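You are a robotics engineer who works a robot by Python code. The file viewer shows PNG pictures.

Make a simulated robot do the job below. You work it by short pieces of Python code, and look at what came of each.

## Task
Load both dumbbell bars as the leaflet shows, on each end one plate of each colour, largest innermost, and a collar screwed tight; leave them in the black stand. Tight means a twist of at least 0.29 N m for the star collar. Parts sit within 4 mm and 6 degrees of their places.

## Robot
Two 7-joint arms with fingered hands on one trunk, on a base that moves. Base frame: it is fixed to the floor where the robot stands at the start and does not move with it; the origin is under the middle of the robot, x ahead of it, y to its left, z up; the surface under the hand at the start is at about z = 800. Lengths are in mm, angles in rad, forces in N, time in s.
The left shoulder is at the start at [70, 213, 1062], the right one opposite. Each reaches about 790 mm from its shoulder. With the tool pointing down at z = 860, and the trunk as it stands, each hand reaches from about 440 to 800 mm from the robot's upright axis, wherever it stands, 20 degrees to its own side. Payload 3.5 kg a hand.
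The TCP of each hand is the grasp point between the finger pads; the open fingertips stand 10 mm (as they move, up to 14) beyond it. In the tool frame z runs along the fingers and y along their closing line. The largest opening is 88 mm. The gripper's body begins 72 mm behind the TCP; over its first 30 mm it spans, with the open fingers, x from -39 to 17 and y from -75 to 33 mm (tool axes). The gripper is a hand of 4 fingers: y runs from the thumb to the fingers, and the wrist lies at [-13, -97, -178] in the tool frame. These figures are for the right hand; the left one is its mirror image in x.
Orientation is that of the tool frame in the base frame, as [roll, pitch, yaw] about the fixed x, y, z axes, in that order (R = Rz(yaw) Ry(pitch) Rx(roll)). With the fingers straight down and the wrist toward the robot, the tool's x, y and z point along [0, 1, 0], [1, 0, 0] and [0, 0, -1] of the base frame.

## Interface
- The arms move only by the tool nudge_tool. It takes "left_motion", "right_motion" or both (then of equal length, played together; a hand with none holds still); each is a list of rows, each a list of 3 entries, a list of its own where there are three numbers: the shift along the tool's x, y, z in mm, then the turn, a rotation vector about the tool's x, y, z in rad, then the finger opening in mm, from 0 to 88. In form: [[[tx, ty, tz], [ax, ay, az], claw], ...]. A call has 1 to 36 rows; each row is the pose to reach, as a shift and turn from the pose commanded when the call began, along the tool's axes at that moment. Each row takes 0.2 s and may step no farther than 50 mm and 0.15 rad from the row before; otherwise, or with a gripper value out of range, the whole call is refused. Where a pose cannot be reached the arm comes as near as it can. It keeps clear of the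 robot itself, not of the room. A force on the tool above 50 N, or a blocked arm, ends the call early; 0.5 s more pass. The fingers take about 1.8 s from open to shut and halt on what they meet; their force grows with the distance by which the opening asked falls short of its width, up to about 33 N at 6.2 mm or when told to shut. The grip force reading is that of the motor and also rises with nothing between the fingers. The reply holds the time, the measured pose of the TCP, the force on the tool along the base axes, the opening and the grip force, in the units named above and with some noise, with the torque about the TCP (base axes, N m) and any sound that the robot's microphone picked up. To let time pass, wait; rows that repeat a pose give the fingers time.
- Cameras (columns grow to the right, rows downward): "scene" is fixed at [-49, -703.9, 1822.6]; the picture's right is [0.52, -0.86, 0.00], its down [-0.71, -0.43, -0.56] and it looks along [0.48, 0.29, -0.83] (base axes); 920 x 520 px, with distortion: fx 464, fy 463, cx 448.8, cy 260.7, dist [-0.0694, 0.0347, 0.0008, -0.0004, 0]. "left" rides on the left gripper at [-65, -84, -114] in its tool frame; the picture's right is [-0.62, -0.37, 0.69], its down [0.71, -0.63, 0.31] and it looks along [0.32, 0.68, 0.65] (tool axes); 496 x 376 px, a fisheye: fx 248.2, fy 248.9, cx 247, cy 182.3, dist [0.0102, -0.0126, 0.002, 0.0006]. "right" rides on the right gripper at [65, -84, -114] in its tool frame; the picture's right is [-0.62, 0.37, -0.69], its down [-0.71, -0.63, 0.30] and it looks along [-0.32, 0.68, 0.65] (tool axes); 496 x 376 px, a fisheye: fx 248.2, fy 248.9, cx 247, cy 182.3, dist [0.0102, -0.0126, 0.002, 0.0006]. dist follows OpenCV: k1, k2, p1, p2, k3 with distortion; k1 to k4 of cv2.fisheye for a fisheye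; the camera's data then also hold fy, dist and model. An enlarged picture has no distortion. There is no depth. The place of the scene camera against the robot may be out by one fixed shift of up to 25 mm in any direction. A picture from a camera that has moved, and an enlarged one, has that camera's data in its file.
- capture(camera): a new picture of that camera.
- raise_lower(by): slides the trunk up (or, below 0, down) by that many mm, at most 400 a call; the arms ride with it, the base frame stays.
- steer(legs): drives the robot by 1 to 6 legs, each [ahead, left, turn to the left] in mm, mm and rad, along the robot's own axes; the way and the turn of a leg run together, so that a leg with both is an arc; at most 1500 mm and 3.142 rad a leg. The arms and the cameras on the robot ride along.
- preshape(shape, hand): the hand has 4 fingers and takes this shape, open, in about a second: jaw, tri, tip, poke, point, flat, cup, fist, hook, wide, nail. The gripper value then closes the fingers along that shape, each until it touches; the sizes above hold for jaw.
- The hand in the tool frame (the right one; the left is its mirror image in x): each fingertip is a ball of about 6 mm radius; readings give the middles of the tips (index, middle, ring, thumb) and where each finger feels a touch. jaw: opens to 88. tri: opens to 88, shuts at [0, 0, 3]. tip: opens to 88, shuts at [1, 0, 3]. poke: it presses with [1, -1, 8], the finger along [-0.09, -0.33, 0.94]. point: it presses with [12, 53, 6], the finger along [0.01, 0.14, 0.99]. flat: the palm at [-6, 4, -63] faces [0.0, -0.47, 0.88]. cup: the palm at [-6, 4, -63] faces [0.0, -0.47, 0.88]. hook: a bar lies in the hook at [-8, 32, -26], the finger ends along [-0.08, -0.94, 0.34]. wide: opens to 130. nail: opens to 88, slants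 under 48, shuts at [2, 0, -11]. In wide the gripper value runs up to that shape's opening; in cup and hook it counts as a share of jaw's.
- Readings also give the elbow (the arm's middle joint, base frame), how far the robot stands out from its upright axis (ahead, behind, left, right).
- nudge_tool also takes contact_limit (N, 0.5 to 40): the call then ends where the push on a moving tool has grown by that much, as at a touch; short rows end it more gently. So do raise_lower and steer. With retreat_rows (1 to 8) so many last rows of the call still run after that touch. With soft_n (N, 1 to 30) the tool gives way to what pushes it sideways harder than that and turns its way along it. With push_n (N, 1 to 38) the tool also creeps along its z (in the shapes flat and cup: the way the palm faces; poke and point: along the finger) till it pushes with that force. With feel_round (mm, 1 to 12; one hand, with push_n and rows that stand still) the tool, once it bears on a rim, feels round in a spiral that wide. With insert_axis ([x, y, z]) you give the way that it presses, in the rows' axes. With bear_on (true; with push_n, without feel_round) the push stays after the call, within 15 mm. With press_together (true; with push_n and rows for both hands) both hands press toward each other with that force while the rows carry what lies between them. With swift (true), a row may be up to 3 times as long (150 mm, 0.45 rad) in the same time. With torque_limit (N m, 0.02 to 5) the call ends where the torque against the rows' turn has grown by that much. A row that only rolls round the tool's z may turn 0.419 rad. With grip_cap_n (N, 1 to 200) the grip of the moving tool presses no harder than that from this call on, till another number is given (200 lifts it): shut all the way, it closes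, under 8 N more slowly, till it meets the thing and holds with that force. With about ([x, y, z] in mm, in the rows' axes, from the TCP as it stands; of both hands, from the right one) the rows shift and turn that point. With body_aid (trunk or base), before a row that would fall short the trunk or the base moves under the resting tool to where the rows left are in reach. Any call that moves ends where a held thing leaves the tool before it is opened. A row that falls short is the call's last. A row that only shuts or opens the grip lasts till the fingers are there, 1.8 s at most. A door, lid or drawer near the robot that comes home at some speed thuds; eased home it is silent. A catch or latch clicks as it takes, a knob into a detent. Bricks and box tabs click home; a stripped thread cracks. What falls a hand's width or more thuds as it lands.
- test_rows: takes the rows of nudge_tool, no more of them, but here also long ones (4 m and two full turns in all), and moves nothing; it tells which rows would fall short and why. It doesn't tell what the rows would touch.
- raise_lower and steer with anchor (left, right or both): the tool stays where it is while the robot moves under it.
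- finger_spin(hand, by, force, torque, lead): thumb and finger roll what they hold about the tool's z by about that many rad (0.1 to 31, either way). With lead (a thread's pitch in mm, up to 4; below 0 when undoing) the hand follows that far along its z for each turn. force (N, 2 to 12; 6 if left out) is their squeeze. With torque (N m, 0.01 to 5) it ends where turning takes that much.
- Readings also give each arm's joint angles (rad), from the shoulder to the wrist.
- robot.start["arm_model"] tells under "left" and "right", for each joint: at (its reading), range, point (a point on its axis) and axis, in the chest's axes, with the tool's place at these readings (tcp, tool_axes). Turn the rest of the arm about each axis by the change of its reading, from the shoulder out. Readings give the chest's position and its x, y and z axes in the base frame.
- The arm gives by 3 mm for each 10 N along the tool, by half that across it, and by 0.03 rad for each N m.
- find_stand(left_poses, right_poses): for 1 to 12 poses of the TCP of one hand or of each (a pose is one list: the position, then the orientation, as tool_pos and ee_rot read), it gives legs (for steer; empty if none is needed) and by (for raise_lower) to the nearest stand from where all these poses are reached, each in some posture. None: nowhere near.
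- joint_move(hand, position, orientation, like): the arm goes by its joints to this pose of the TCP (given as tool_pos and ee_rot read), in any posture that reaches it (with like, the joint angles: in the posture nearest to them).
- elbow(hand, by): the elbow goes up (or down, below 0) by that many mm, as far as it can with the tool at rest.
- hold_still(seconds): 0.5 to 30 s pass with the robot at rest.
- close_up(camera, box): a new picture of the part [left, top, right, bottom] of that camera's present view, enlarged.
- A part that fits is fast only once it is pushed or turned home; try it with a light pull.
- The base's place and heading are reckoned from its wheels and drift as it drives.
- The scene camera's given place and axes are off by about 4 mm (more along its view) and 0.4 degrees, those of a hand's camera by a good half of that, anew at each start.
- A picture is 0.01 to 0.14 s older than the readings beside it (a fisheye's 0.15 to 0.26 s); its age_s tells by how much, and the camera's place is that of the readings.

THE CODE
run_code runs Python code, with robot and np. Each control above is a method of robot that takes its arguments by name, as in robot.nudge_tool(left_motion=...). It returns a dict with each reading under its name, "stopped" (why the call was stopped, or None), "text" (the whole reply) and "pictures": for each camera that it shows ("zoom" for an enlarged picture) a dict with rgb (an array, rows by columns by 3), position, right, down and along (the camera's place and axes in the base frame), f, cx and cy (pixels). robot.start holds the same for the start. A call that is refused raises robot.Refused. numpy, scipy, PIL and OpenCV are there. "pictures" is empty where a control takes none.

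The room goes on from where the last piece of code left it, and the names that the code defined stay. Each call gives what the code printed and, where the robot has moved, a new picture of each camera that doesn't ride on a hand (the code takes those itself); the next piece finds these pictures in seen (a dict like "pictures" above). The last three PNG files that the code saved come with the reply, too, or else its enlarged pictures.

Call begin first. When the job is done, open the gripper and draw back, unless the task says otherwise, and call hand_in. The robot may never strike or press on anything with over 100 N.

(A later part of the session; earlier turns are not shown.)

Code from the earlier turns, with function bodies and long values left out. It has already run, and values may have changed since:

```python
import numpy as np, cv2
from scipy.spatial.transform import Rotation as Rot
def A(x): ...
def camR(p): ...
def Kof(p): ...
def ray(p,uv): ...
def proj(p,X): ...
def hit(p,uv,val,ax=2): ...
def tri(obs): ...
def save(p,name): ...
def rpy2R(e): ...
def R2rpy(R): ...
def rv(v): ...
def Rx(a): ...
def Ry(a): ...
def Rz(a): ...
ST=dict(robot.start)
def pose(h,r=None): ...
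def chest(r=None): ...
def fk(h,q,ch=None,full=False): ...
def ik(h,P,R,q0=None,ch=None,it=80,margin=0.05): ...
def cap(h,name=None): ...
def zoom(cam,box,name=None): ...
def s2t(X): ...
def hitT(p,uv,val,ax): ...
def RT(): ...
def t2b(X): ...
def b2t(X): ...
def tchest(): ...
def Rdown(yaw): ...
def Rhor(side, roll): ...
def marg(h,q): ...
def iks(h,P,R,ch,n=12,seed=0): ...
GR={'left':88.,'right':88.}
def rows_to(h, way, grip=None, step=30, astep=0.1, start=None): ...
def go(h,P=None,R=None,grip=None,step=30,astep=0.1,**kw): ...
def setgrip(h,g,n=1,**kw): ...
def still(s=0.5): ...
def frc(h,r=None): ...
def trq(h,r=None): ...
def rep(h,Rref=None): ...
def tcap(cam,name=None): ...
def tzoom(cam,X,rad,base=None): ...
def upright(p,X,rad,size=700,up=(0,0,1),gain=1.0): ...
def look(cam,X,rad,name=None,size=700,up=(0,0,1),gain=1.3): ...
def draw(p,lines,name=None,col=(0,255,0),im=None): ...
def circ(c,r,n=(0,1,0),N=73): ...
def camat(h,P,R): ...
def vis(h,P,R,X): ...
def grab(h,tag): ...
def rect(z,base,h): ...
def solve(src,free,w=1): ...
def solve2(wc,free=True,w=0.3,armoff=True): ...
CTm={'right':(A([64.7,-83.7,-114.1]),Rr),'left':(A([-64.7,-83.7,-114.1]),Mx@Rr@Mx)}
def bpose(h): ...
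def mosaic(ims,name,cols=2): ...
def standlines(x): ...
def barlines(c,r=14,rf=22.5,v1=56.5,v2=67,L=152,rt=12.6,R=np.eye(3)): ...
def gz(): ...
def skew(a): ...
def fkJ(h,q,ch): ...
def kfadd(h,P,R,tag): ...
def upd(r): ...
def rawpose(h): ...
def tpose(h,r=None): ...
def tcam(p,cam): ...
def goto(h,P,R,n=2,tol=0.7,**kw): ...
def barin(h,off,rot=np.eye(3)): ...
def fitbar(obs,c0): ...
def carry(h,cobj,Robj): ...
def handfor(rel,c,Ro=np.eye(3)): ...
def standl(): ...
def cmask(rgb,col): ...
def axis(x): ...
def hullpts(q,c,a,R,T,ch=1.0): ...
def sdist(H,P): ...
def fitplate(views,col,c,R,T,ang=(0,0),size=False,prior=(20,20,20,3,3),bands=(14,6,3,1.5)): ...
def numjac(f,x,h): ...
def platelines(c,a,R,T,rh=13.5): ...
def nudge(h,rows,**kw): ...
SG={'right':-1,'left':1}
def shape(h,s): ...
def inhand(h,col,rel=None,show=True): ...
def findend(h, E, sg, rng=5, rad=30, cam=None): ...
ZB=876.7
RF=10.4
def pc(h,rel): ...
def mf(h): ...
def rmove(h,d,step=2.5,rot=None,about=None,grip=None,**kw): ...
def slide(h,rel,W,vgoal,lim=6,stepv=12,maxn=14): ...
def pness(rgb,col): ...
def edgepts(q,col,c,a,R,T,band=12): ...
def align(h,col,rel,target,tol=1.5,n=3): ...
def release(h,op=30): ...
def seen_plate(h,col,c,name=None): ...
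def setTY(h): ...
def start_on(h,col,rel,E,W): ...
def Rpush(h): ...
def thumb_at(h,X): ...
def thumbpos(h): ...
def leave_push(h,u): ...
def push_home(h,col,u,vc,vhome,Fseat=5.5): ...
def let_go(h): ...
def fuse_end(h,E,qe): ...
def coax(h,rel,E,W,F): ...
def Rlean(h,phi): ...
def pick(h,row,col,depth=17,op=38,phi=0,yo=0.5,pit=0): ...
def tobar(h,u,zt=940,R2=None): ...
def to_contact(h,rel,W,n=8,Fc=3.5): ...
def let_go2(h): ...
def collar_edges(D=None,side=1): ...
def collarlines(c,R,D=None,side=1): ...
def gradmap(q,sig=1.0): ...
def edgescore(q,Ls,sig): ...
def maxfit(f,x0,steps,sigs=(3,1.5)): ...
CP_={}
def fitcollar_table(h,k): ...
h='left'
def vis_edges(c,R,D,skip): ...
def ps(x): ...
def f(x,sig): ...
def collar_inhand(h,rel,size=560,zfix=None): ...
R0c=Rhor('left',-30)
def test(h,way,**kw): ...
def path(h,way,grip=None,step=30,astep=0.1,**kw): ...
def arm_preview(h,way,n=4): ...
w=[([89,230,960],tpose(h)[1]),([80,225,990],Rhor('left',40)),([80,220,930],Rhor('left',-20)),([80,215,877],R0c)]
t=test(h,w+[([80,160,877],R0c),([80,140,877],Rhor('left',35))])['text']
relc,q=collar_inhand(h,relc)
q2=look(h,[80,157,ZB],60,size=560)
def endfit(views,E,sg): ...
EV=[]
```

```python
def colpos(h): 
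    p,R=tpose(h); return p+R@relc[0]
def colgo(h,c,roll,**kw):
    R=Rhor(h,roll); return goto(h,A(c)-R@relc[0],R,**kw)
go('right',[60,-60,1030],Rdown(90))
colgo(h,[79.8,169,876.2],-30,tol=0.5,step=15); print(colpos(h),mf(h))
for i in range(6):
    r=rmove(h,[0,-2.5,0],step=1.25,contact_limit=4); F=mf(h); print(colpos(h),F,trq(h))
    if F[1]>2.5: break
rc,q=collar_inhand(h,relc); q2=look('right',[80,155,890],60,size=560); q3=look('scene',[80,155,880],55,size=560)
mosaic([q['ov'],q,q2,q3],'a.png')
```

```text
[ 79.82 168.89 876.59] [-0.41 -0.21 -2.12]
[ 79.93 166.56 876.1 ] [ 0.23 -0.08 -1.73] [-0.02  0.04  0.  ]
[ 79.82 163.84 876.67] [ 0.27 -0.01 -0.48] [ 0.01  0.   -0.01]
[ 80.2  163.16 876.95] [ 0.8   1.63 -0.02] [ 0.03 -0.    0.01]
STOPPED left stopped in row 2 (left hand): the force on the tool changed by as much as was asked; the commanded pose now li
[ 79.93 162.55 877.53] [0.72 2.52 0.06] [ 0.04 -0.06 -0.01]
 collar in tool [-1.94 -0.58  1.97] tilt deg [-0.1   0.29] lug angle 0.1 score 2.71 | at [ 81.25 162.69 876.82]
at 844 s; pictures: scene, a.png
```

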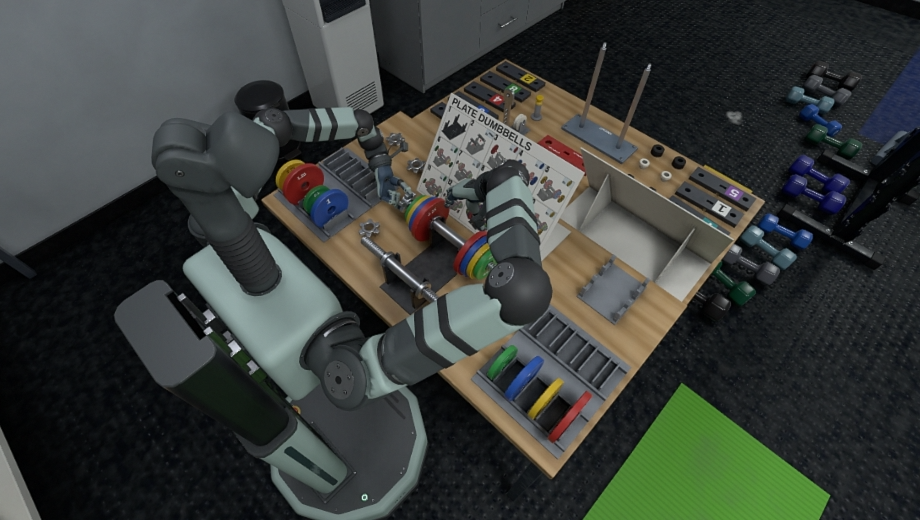

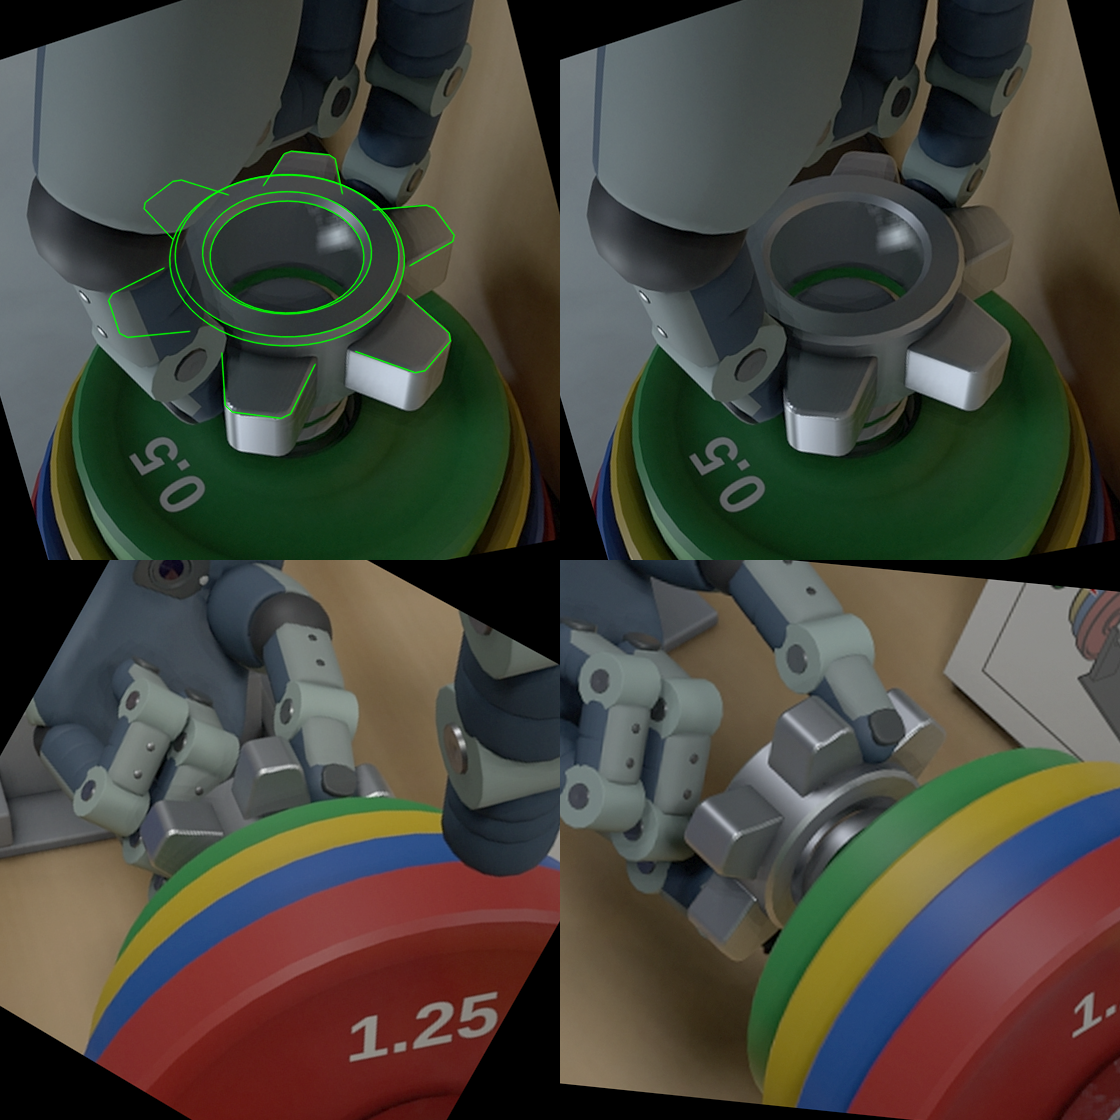

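```python
Wc=1.9
for i in range(4):
    F=mf(h); lat=A([F[0],0,F[2]+Wc]); n=np.linalg.norm(lat); lat=lat/max(n,1e-6)*min(0.9,n*0.45)
    rmove(h,lat+[0,-0.8 if F[1]<3.5 else 0,0]); print(colpos(h),mf(h))
rc,q=collar_inhand(h,relc); q3=look('scene',[80,155,880],45,size=560)
mosaic([q,q3],'a.png')
```

```text
[ 79.65 161.82 878.14] [0.51 3.65 0.12]
[ 79.56 161.8  877.8 ] [-0.46  3.17 -1.29]
[ 80.35 161.86 878.76] [-0.83  4.71 -3.15]
[ 79.17 161.66 876.93] [-0.65  4.71 -0.17]
 collar in tool [-1.8  -0.53  1.64] tilt deg [-0.05  0.3 ] lug angle 0.3 score 2.76 | at [ 80.7  162.53 876.6 ]
at 850 s; pictures: scene, a.png
```

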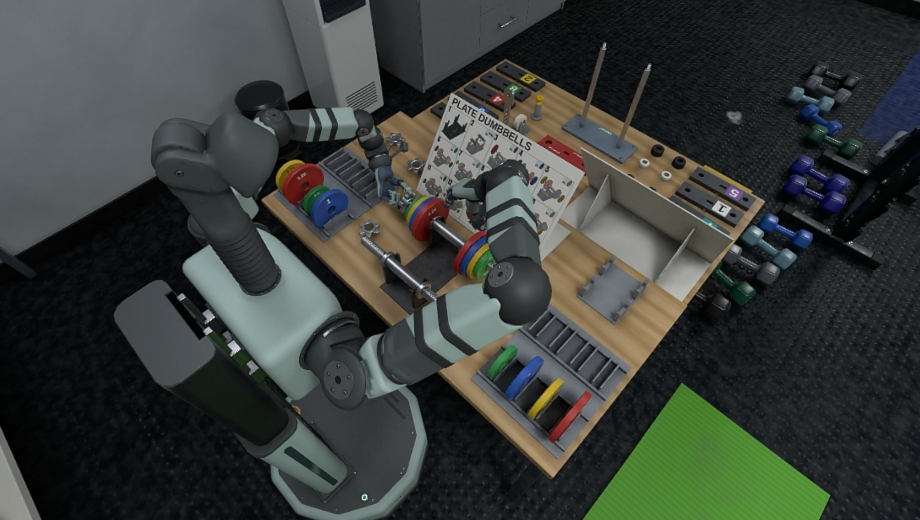

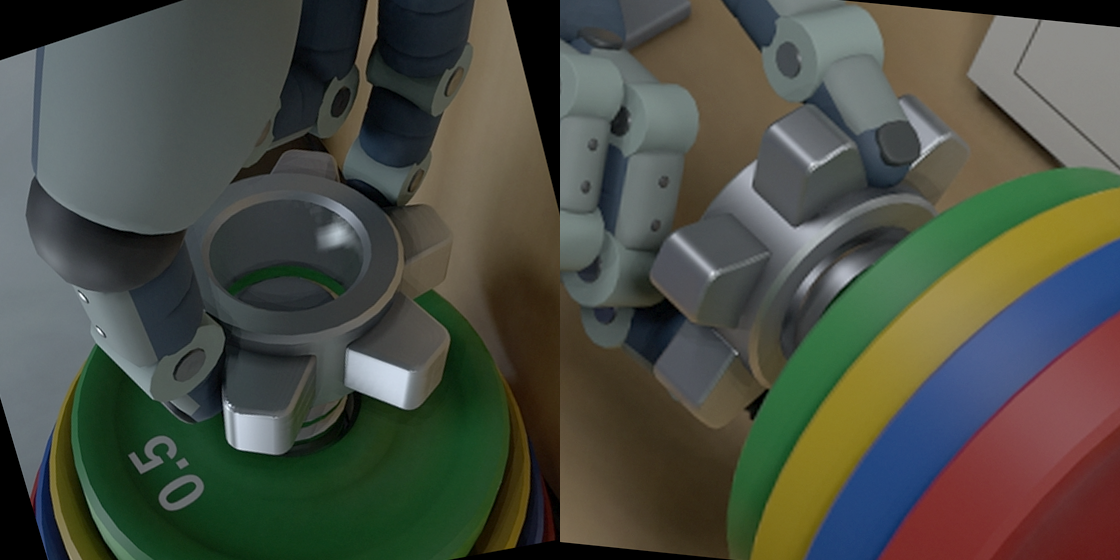

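```python
relc=rc
def getroll(h):
    R=Rhor(h,0).T@tpose(h)[1]; return np.degrees(np.arctan2(R[1,0],R[0,0]))
def turn(h,deg,adv=0,ax=None,astep=0.1,grip=None,shift=(0,0,0),**kw):
    # roll about the bar's axis through ax; adv: advance toward the stand
    sg=SG[h]; p,R=tpose(h); ax=colpos(h) if ax is None else A(ax); w=A([0,-sg*np.radians(deg),0]); n=max(1,int(np.ceil(abs(np.radians(deg))/astep)))
    rows=[]
    for i in range(1,n+1):
        s=i/n; dd=(rv(w*s)-np.eye(3))@(p-ax)+(A([0,-sg*adv,0])+A(shift))*s
        rows.append([(R.T@dd).tolist(),(R.T@w*s).tolist(),float(GR[h] if grip is None else grip)])
    return nudge(h,rows,**kw)
for i in range(3):
    r=turn(h,23,0.3,torque_limit=0.25); F=mf(h); print('roll %.1f'%getroll(h),colpos(h),F,trq(h))
    if r['stopped']: break
rep(h); rc,q=collar_inhand(h,relc); q3=look('scene',[80,155,880],45,size=560)
mosaic([q,q3],'a.png')
```

```text
roll -6.8 [ 81.34 162.02 877.21] [-0.65  5.49  0.18] [ 0.04  0.04 -0.02]
roll 16.1 [ 80.36 161.87 876.56] [-0.8   3.07 -0.23] [0.07 0.07 0.02]
roll 39.1 [ 80.13 161.81 877.29] [-2.68  4.39  0.  ] [-0.02  0.07  0.01]
left p=[ 79.06 163.45 875.76] y=[ 0.63  0.   -0.78] z=[ 0. -1. -0.] F [-2.24  4.3   0.  ] T [-0.02  0.07  0.01] gap 31.7 gf 18.1 q [ 1.43  1.18  1.25  1.81  0.18 -0.37  0.36] elb [-213.  483. 1081.] chz 1110.1
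 collar in tool [-1.4  -0.81  1.56] tilt deg [-0.18  0.22] lug angle 0.1 score 2.85 | at [ 79.75 161.57 877.44]
at 855 s; pictures: scene, a.png
```

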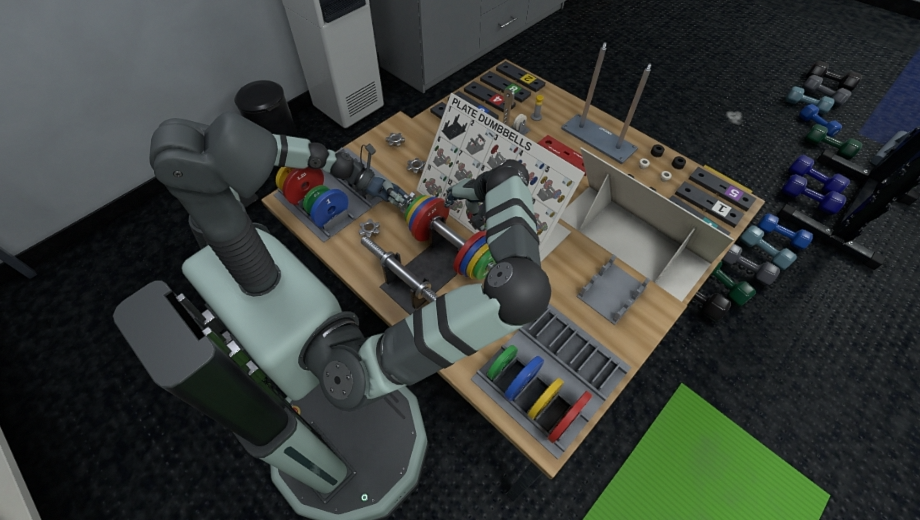

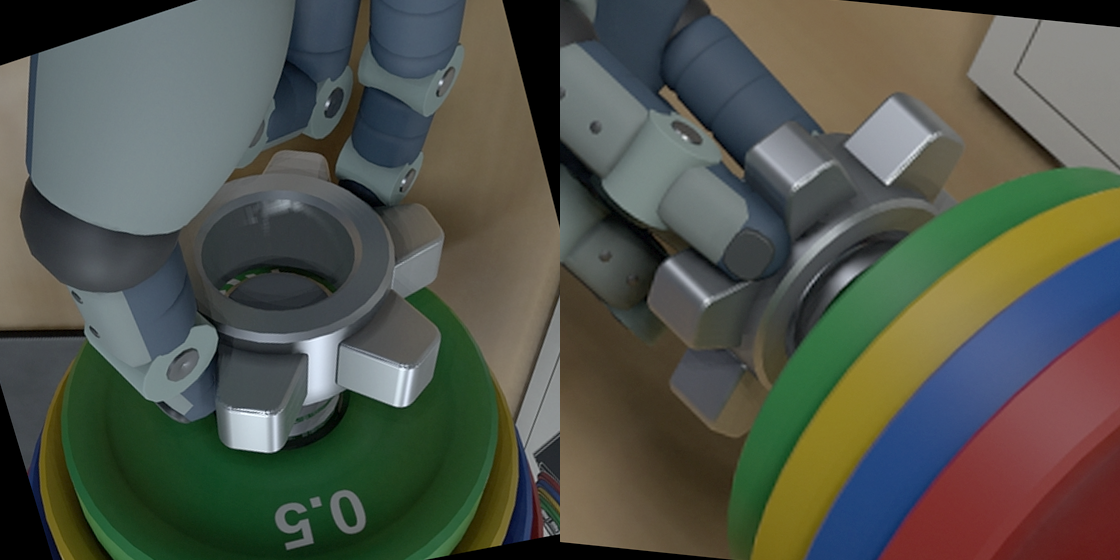

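```python
relc=rc
rmove(h,[0.7,1.2,0.6]); print(colpos(h),mf(h))
for i in range(4):
    rmove(h,[0,1.0,0]); F=mf(h); print(colpos(h),F)
    if F[1]<-2.5: break
rc,q=collar_inhand(h,relc); q3=look('scene',[80,155,880],45,size=560)
mosaic([q,q3],'a.png')
```

```text
[ 79.35 161.95 877.06] [-1.6   2.21 -2.14]
[ 78.92 161.95 876.92] [-1.05  0.32 -3.7 ]
[ 80.07 161.62 876.72] [-2.31 -1.2  -4.52]
[ 79.63 161.12 876.98] [-3.17 -3.02 -5.17]
 collar in tool [-0.95 -0.56  1.89] tilt deg [-0.29  0.  ] lug angle 1.1 score 2.82 | at [ 79.72 160.82 877.17]
at 859 s; pictures: scene, a.png
```

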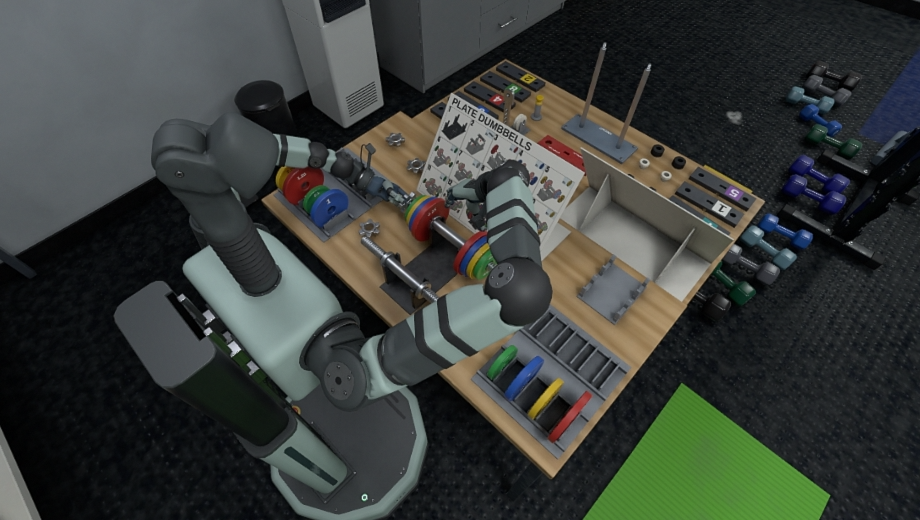

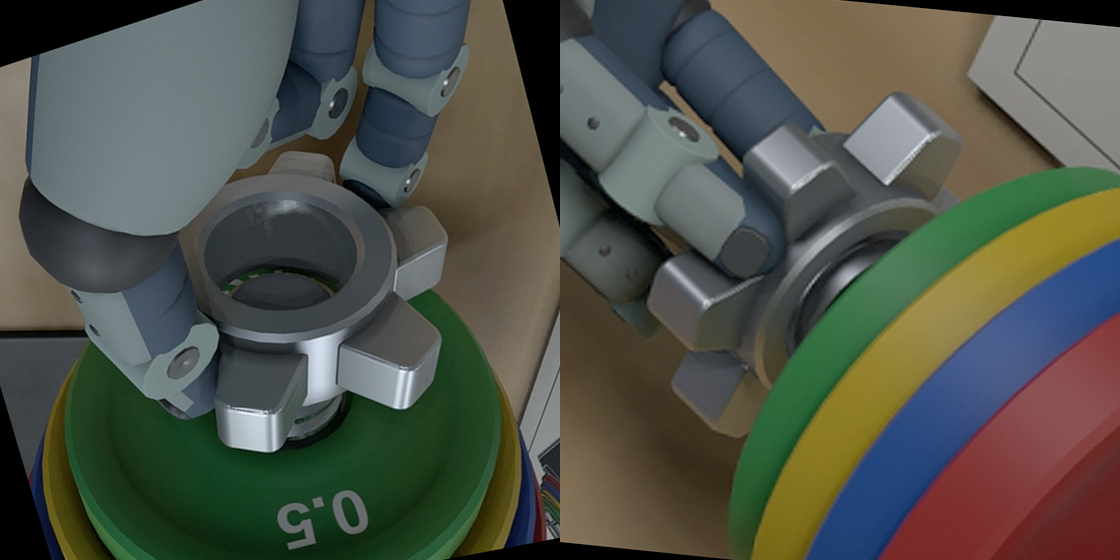

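```python
lib12=r'''
def Rcol(h,ang): return Rhor(h,ang)@np.diag([1,-1,-1.])
def collar_onbar(h,S,size=520):
    sg=SG[h]; c0=A([S['u'],S['v'],S['z']]); p,R=tpose(h); q=look(h,c0,50,size=size,up=-R[:,2]); p,R=q['src']['tool']; sk=p+R@[sg*10,-40,0]
    def ps(x): return c0+x[:3], Rcol(h,S['ang']+x[3])
    idx=[i for i,l in enumerate(collarlines(*ps(np.zeros(4)))) if i<4 or np.linalg.norm(l.mean(0)-sk)>26]
    def f(x,sig):
        L=collarlines(*ps(x)); return edgescore(q,[L[i] for i in idx],sig)-0.02*(x[0]**2+x[2]**2)
    best=None
    for x0 in ([0,0,0,0],[0,2,0,0],[0,-2,0,0],[0,0,0,8],[0,0,0,-8],[0,0,0,-20],[0,0,0,20]):
        x,s=maxfit(f,x0,[0.7,1.2,0.7,3],sigs=(3.5,1.4))
        if best is None or s>best[1]: best=(x,s)
    x,s=best; q['ov']=draw(q,collarlines(*ps(x))); return c0+x[:3],S['ang']+x[3],s,q
def regrip(h,S,roll,cap=18,fit=False):
    sg=SG[h]; setgrip(h,72); R=Rhor(h,roll); P=A([S['u'],S['v']+sg*2.3,S['z']])
    go(h,P,R,astep=0.14); 
    if np.linalg.norm(tpose(h)[0]-P)>1.3: go(h,P,R)
    q=None
    if fit:
        still(); c,a,s,q=collar_onbar(h,S); print('  seen',c,'ang %.1f'%a,'(exp v %.1f ang %.1f)'%(S['v'],S['ang']),'score %.2f'%s); S['seen']=(c,a,s)
    setgrip(h,0,grip_cap_n=cap); return q
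def stroke(h,S,deg=60,tl=0.15,astep=0.14):
    r0=getroll(h); r=turn(h,deg,S['pitch']*deg/360,ax=[S['u'],0,S['z']],astep=astep,torque_limit=tl); d=getroll(h)-r0
    S['ang']=(S['ang']+d+30)%60-30; S['v']-=SG[h]*S['pitch']*d/360; S['tot']+=d
    print(' turned %.0f total %.0f'%(d,S['tot']),'v %.1f'%S['v'],'F',frc(h),'T %.2f'%(trq(h)[1]*SG[h]),'gap',ST[h+'_finger_gap'],'STOP' if r['stopped'] else '')
    return r
'''
open('lib12.py','w').write(lib12); exec(lib12)
rmove(h,[-0.5,-1.8,-0.7]); print(mf(h))
SL=dict(u=80.0,z=877.0,v=161.2,ang=-20.0,pitch=5.0,tot=69.)
ims=[]
for i in range(6):
    q=regrip(h,SL,SL['ang'],fit=i in (0,3))
    if q: ims.append(q['ov'])
    r=stroke(h,SL)
    if r['stopped']: break
q=regrip(h,SL,SL['ang'],fit=True); ims.append(q['ov'])
mosaic(ims+[look('scene',[80,150,880],45,size=520)],'a.png')
```

```text
[-2.3 -0.4 -2.6]
  seen [ 81.3  161.36 877.22] ang -24.8 (exp v 161.2 ang -20.0) score 3.03
 turned 60 total 129 v 160.4 F [ 2.71 -0.19  0.2 ] T 0.03 gap 32.1 
 turned 60 total 189 v 159.5 F [-1.53 -0.46 -1.5 ] T 0.04 gap 32.2 
 turned 60 total 249 v 158.7 F [-3.11 -0.32 -0.7 ] T 0.05 gap 34.9 
  seen [ 81.25 158.32 876.55] ang -17.0 (exp v 158.7 ang -20.1) score 2.90
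 turned 60 total 309 v 157.9 F [ 0.94 -1.83  0.4 ] T 0.05 gap 33.5 
 turned 60 total 369 v 157.0 F [ 1.81 -0.29 -1.2 ] T 0.05 gap 32.3 
 turned 60 total 429 v 156.2 F [-1.15  0.96  1.3 ] T -0.03 gap 32.1 
  seen [ 81.29 156.17 876.93] ang -19.6 (exp v 156.2 ang -20.4) score 2.92
at 922 s; pictures: scene, a.png
```

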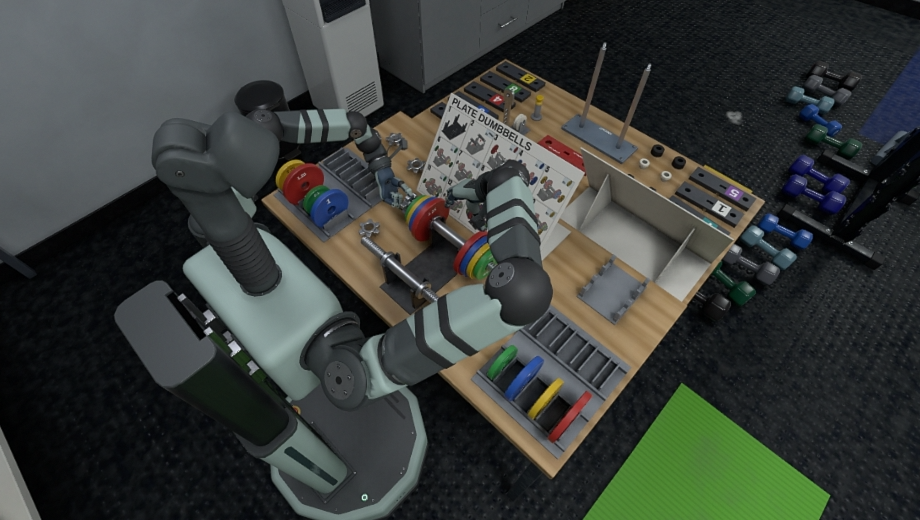

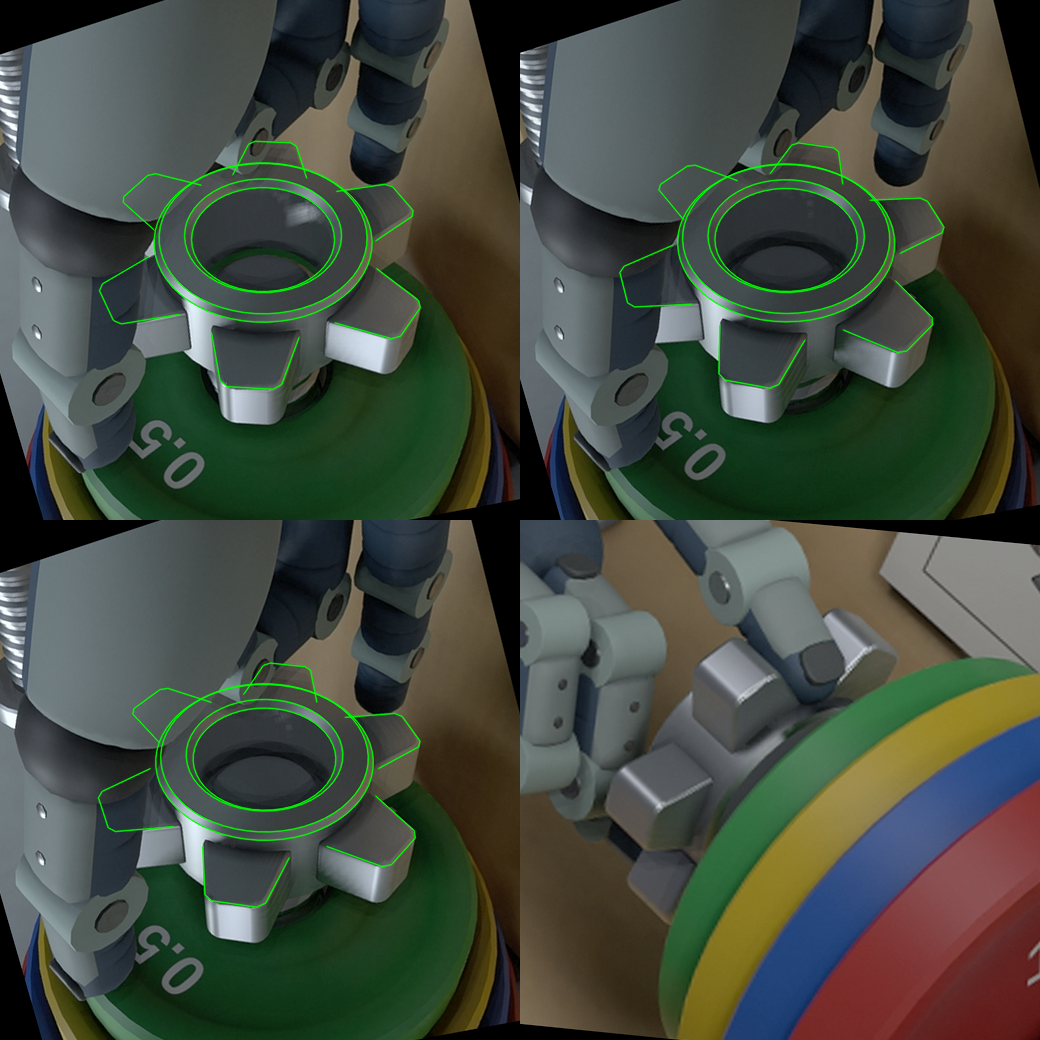

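```python
def screw_until(h,S,vstop,n=20,deg=60,every=4,gripped=True):
    sg=SG[h]; ims=[]
    for i in range(n):
        if not gripped:
            q=regrip(h,S,S['ang'],fit=(i%every==0))
            if q:
                ims.append(q['ov']); c,a,s=S['seen']
                assert abs(c[1]-S['v'])<3 and abs(a-S['ang'])<15,'collar is not where expected'
                S['v']+=0.6*(c[1]-S['v']); S['u']+=0.3*(c[0]-S['u']); S['z']+=0.3*(c[2]-S['z'])
        gripped=False
        a0=S['ang']; r=stroke(h,S,deg); S['ang']=a0+((S['ang']-a0+30)%60-30)
        if r['stopped'] or (S['v']-vstop)*sg<0: break
    return ims
SL['pitch']=5.2; SL['u']=80.4
ims=screw_until(h,SL,141,n=19)
mosaic(ims[-3:]+[look('scene',[80,145,880],45,size=520)],'a.png')
```

```text
turned 59 total 488 v 155.3 F [-1.9 -2.4 -2. ] T 0.06 gap 33.3 
 turned 60 total 548 v 154.5 F [ 0.71 -2.61 -0.1 ] T 0.06 gap 32.7 
 turned 60 total 608 v 153.6 F [-1.87 -0.34 -0.4 ] T 0.02 gap 33.9 
 turned 60 total 669 v 152.7 F [ 1.09 -1.59 -0.5 ] T 0.04 gap 34.0 
  seen [ 81.63 152.41 876.65] ang -19.5 (exp v 152.7 ang -20.5) score 3.05
 turned 60 total 728 v 151.7 F [-1.09 -3.23  0.8 ] T 0.04 gap 34.2 
 turned 60 total 788 v 150.8 F [ 0.03 -1.43 -0.9 ] T 0.06 gap 31.7 
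 turned 60 total 848 v 149.9 F [-1.38 -1.56 -0.6 ] T 0.08 gap 33.8 
 turned 60 total 908 v 149.1 F [ 2.13 -0.32 -0.9 ] T 0.07 gap 33.5 
  seen [ 81.36 146.69 877.13] ang -20.5 (exp v 149.1 ang -20.7) score 3.07
 turned 60 total 968 v 146.8 F [-0.25 -0.26  0.1 ] T 0.05 gap 34.3 
 turned 60 total 1028 v 145.9 F [-0.92 -1.76 -0.3 ] T 0.07 gap 31.9 
 turned 60 total 1089 v 145.0 F [-0.82  0.01  0.1 ] T 0.02 gap 35.5 
 turned 60 total 1149 v 144.2 F [-3.69 -1.79  0.4 ] T 0.09 gap 34.1 
  seen [ 81.57 143.76 876.95] ang -20.0 (exp v 144.2 ang -20.2) score 2.91
 turned 60 total 1209 v 143.1 F [-1.56 -0.78  0.4 ] T 0.03 gap 35.7 
 turned 60 total 1269 v 142.2 F [ 0.35  0.7  -0.4 ] T 0.06 gap 33.9 
 turned 60 total 1329 v 141.3 F [-0.83 -2.15  0.  ] T 0.03 gap 32.6 
 turned 60 total 1389 v 140.4 F [-0.82  0.01 -0.3 ] T 0.05 gap 33.7
at 1054 s; pictures: scene, a.png
```

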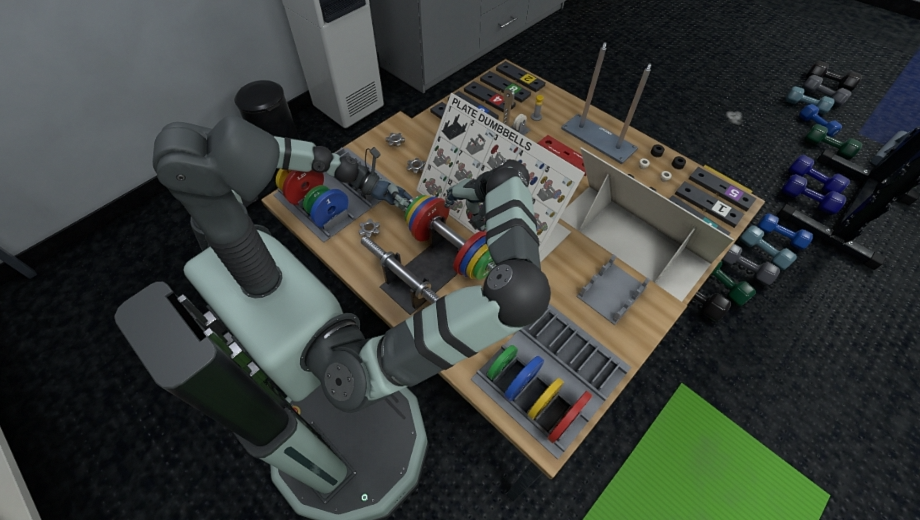

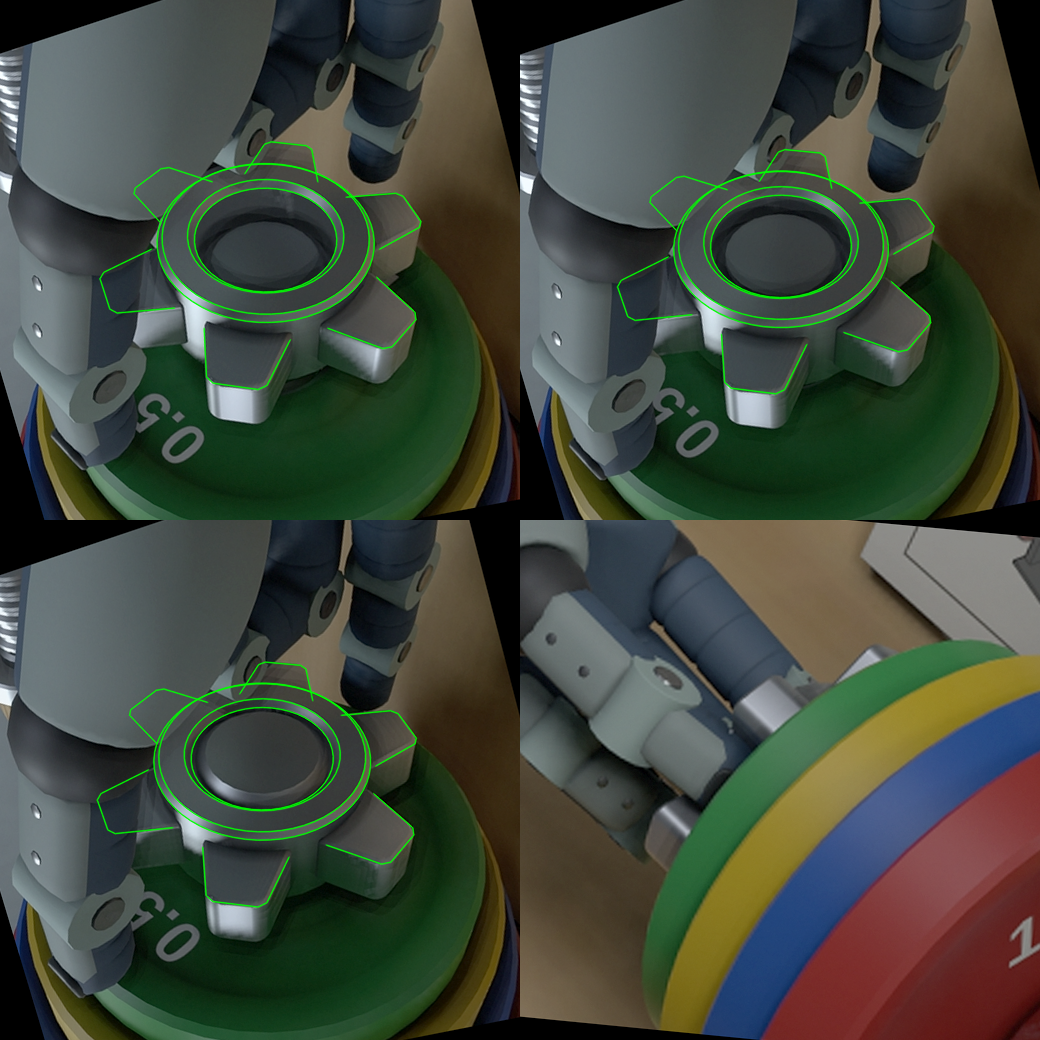

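```python
SL['pitch']=6.0; SL['v']=139.9
def regrip(h,S,roll,cap=18,fit=False,back=2.3):
    sg=SG[h]; setgrip(h,72); R=Rhor(h,roll); P=A([S['u'],S['v']+sg*back,S['z']])
    go(h,P,R,astep=0.14); 
    if np.linalg.norm(tpose(h)[0]-P)>1.3: go(h,P,R)
    q=None
    if fit:
        still(); c,a,s,q=collar_onbar(h,S); print('  seen',c,'ang %.1f'%a,'(exp v %.1f ang %.1f)'%(S['v'],S['ang']),'score %.2f'%s); S['seen']=(c,a,s)
    setgrip(h,0,grip_cap_n=cap); return q
def mtorque(h,n=4):
    T=[]
    for i in range(n): still(); T.append(trq(h)[1]*SG[h])
    return float(np.mean(T))
ims=[]
for i in range(6):
    q=regrip(h,SL,SL['ang'],cap=25,fit=True,back=3.3); ims.append(q['ov'])
    a0=SL['ang']; r=stroke(h,SL,60,tl=0.18,astep=0.07)
    if r['stopped']: print('roll',getroll(h),'torque',mtorque(h),ST[h+'_touch'],ST[h+'_fingertips']); break
    SL['ang']=a0+((SL['ang']-a0+30)%60-30)
mosaic([ims[-1],look(h,[SL['u'],SL['v'],SL['z']],55,size=520,up=-tpose(h)[1][:,2])],'a.png')
```

```text
seen [ 82.42 138.53 876.99] ang -19.1 (exp v 139.9 ang -19.7) score 2.82
 turned 60 total 1449 v 138.9 F [-1.25 -2.55 -0.7 ] T 0.08 gap 30.9 
  seen [ 82.29 138.78 877.5 ] ang -23.4 (exp v 138.9 ang -20.0) score 2.94
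STOPPED left stopped in row 8 (left hand): the torque grew by the amount asked; the commanded pose is now the measured one
 turned 29 total 1478 v 138.4 F [-2.25  0.4  -0.5 ] T 0.16 gap 25.8 STOP
roll 8.802147871068676 torque 0.12980649578198064 [[-1.0, 20.6, 2.4], None, None, [-0.9, -18.3, 2.7]] [[-0.6, 21.4, 3.3], [7.3, -2.2, -49.2], [20.9, -3.5, -55.2], [0.2, -21.7, 1.4]]
at 1076 s; pictures: scene, a.png
```

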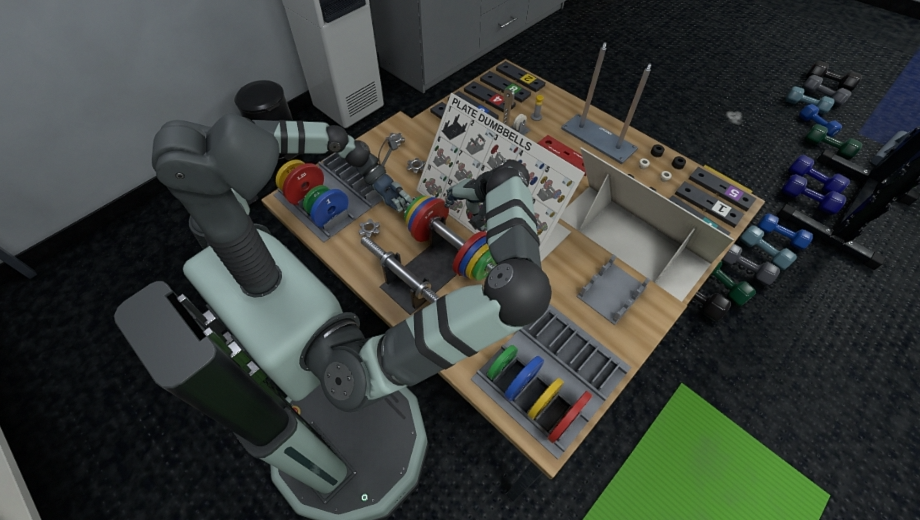

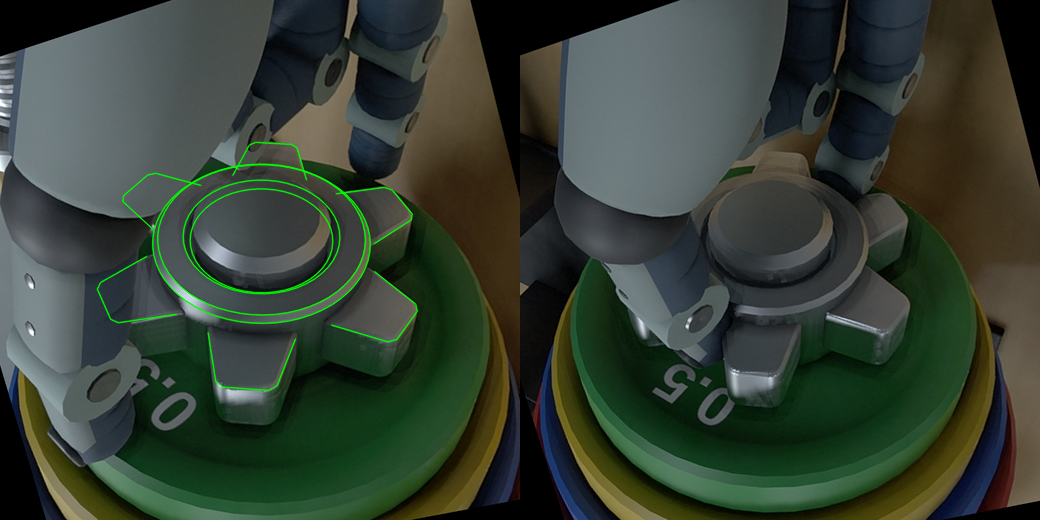

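```python
SL['u']=81.0
ref=look('right',[80,40,890],90,size=520)
setgrip(h,0,grip_cap_n=200)
for i in range(7):
    if getroll(h)>36: break
    r=turn(h,4.5,0.05,ax=[SL['u'],0,SL['z']],astep=0.04); T=mtorque(h,3)
    print('roll %.1f'%getroll(h),'T %.3f'%T,mf(h),ST[h+'_finger_gap'],ST[h+'_fingertips'][0],ST[h+'_fingertips'][3])
    if T>0.46: break
now=look('right',[80,40,890],90,size=520)
mosaic([ref,now,look(h,[SL['u'],SL['v'],SL['z']],55,size=520,up=-tpose(h)[1][:,2])],'a.png',3)
```

```text
roll 12.9 T 0.155 [-1.32  0.53  2.15] 25.9 [-0.5, 21.1, 2.2] [-1.6, -21.5, 1.5]
roll 17.2 T 0.286 [-0.64 -0.18  3.21] 25.6 [0.3, 21.8, 3.1] [-0.4, -20.8, 2.2]
roll 21.6 T 0.463 [-0.1   0.66  3.89] 25.9 [-0.3, 21.0, 3.3] [-1.0, -21.3, 2.0]
at 1085 s; pictures: scene, a.png
```

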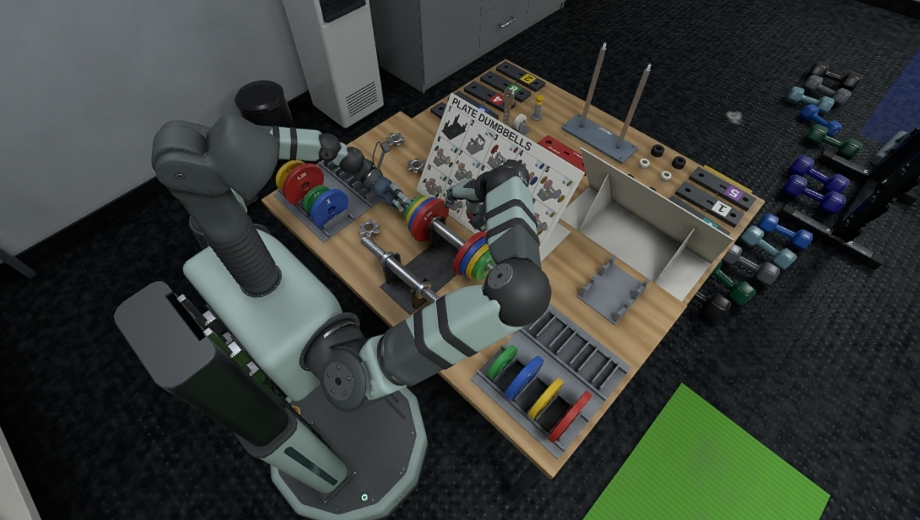

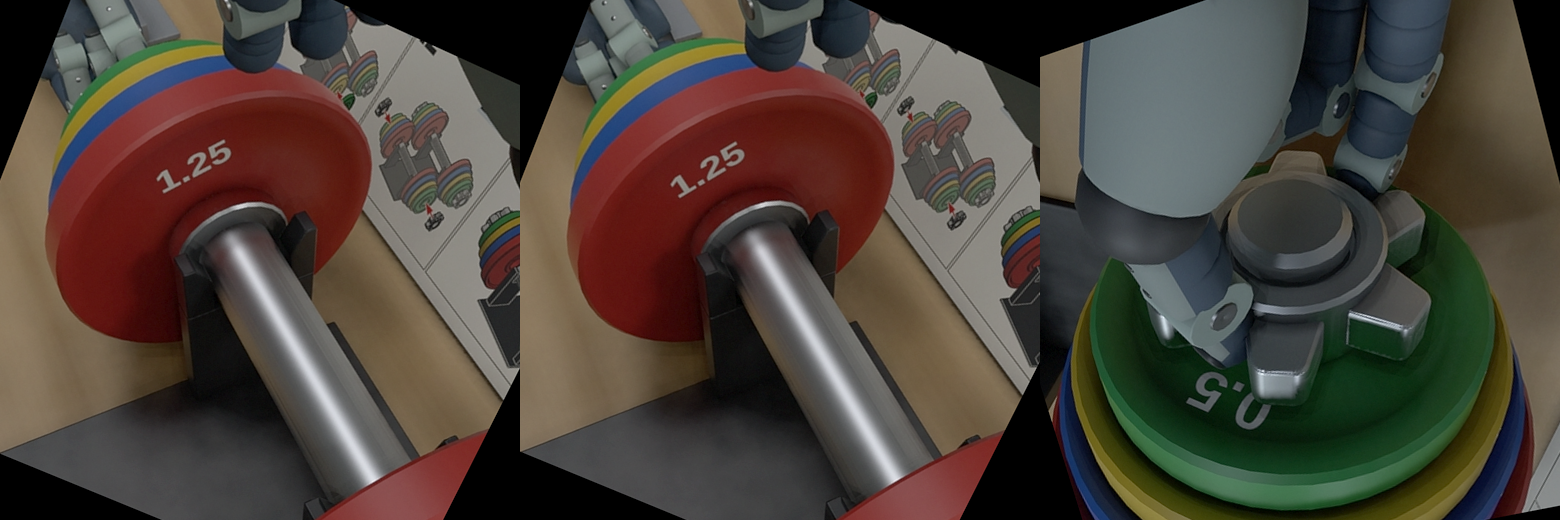

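```python
r=turn(h,1.5,0,ax=[SL['u'],0,SL['z']]); T=mtorque(h,4); print('roll %.1f'%getroll(h),'T %.3f'%T)
now2=look('right',[80,40,890],90,size=520)
r=turn(h,-3,0,ax=[SL['u'],0,SL['z']]); print('T %.3f'%mtorque(h,2))
setgrip(h,50); setgrip(h,72); print(mtorque(h,2))
rmove(h,[0,45,0],step=9); still()
SL['ang']=getroll(h); c,a,s,q=collar_onbar(h,SL); print(c,a,s); SL['final']=(c,a)
mosaic([now2,q['ov'],look('right',[80,40,890],90,size=520)],'a.png',3)
```

```text
roll 23.1 T 0.444
T 0.366
-0.03377350523380336
[ 80.5 138.  878.3] 15.725381072907108 3.410102874867063
at 1095 s; pictures: scene, a.png
```

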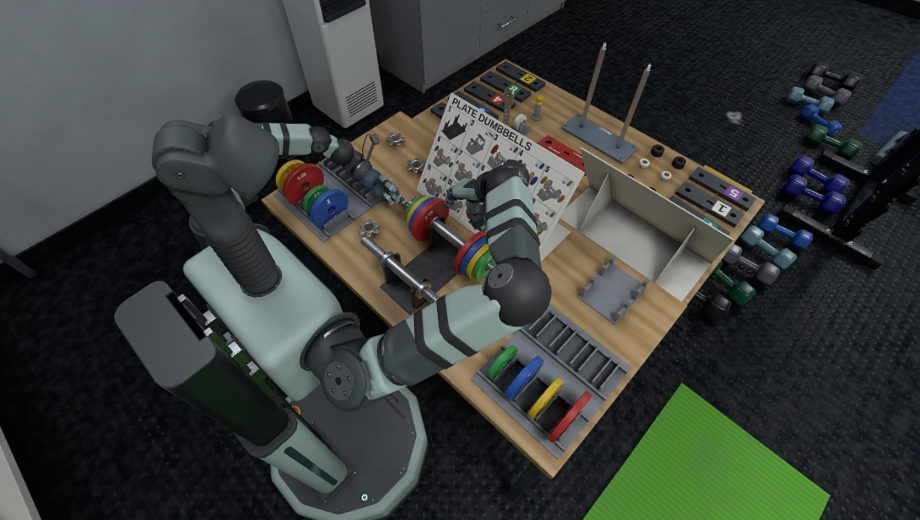

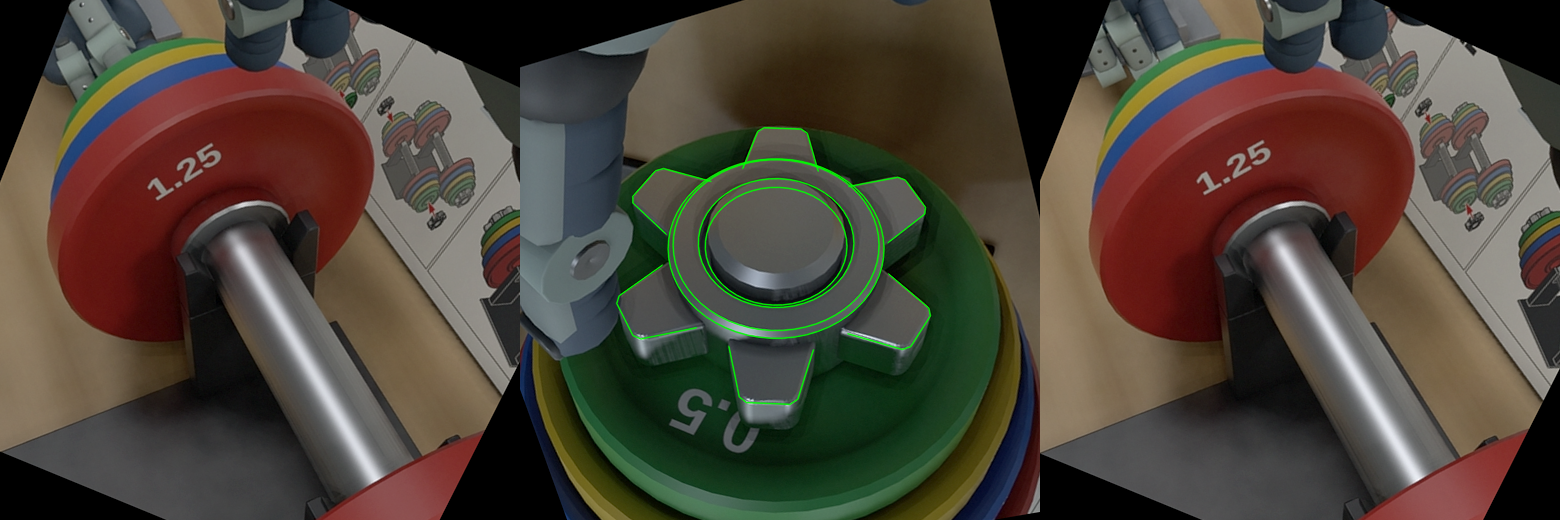

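```python
w=[([80,230,940],Rhor('left',20)),([90,300,1010],Rhor('left',50)),([100,420,1040],Rdown(-30))]
t=test('left',w)['text']; print(t[:100]); assert t.startswith('every')
path('left',w); rep('left')
h='right'; k=2; R=Rdown(CP_[k][3]+30)
go(h,[0,-60,1040],Rdown(85)); shape(h,'tip'); setgrip(h,62)
w=[([-20,100,1030],R),([-24.7,214,1000],R),([-24.7,214,890],R),([-24.7,214,812],R)]
arm_preview(h,w,2); print(test(h,w)['text']); rep(h)
```

```text
every row is in reach
left fingertips at the last pose, as now bent (base frame): [[681.0, 36.0, 103
left p=[ 102.21  420.53 1040.04] y=[ 0.87 -0.5  -0.  ] z=[-0. -0. -1.] F [ 0.07 -0.29 -0.2 ] T [ 0.01  0.   -0.01] gap 73.9 gf 0.1 q [ 2.52  1.1   0.8   1.39  1.07 -0.54 -1.69] elb [-245.  475. 1220.] chz 1109.1
[ -10.   19. 1036.] wrist [ -14.  -78. 1214.] elbow [-150. -318. 1302.] cam [ -88.  -53. 1150.] err 0
[ -20.  100. 1030.] wrist [ -31.    3. 1208.] elbow [-131. -249. 1309.] cam [-103.   35. 1144.] err 0
[ -22.  157. 1015.] wrist [ -34.   60. 1193.] elbow [-119. -195. 1301.] cam [-105.   92. 1129.] err 0
[ -25.  214. 1000.] wrist [ -36.  117. 1178.] elbow [-116. -139. 1286.] cam [-108.  149. 1114.] err 0
[-25. 214. 945.] wrist [ -36.  117. 1123.] elbow [-100. -131. 1259.] cam [-108.  149. 1059.] err 0
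[-25. 214. 890.] wrist [ -36.  117. 1068.] elbow [ -86. -121. 1228.] cam [-108.  149. 1004.] err 0
[-25. 214. 851.] wrist [ -36.  117. 1029.] elbow [ -79. -114. 1203.] cam [-108.  149.  965.] err 0
[-25. 214. 812.] wrist [-36. 117. 990.] elbow [ -73. -106. 1176.] cam [-108.  149.  926.] err 0
every row is in reach
right fingertips at the last pose, as now bent (base frame): [[499.0, -76.0, 808.0], [487.0, -114.0, 850.0], [498.0, -123.0, 857.0], [464.0, -141.0, 808.0]]
right p=[   0.02  -61.35 1041.48] y=[ 0.08  1.   -0.  ] z=[ 0. -0. -1.] F [0.03 0.73 0.9 ] T [-0.02 -0.05  0.05] gap 62.8 gf 0.0 q [ 2.47  0.68  0.95  1.98  0.51 -0.66 -1.4 ] elb [-179. -373. 1291.] chz 1109.1
at 1106 s; pictures: scene
```

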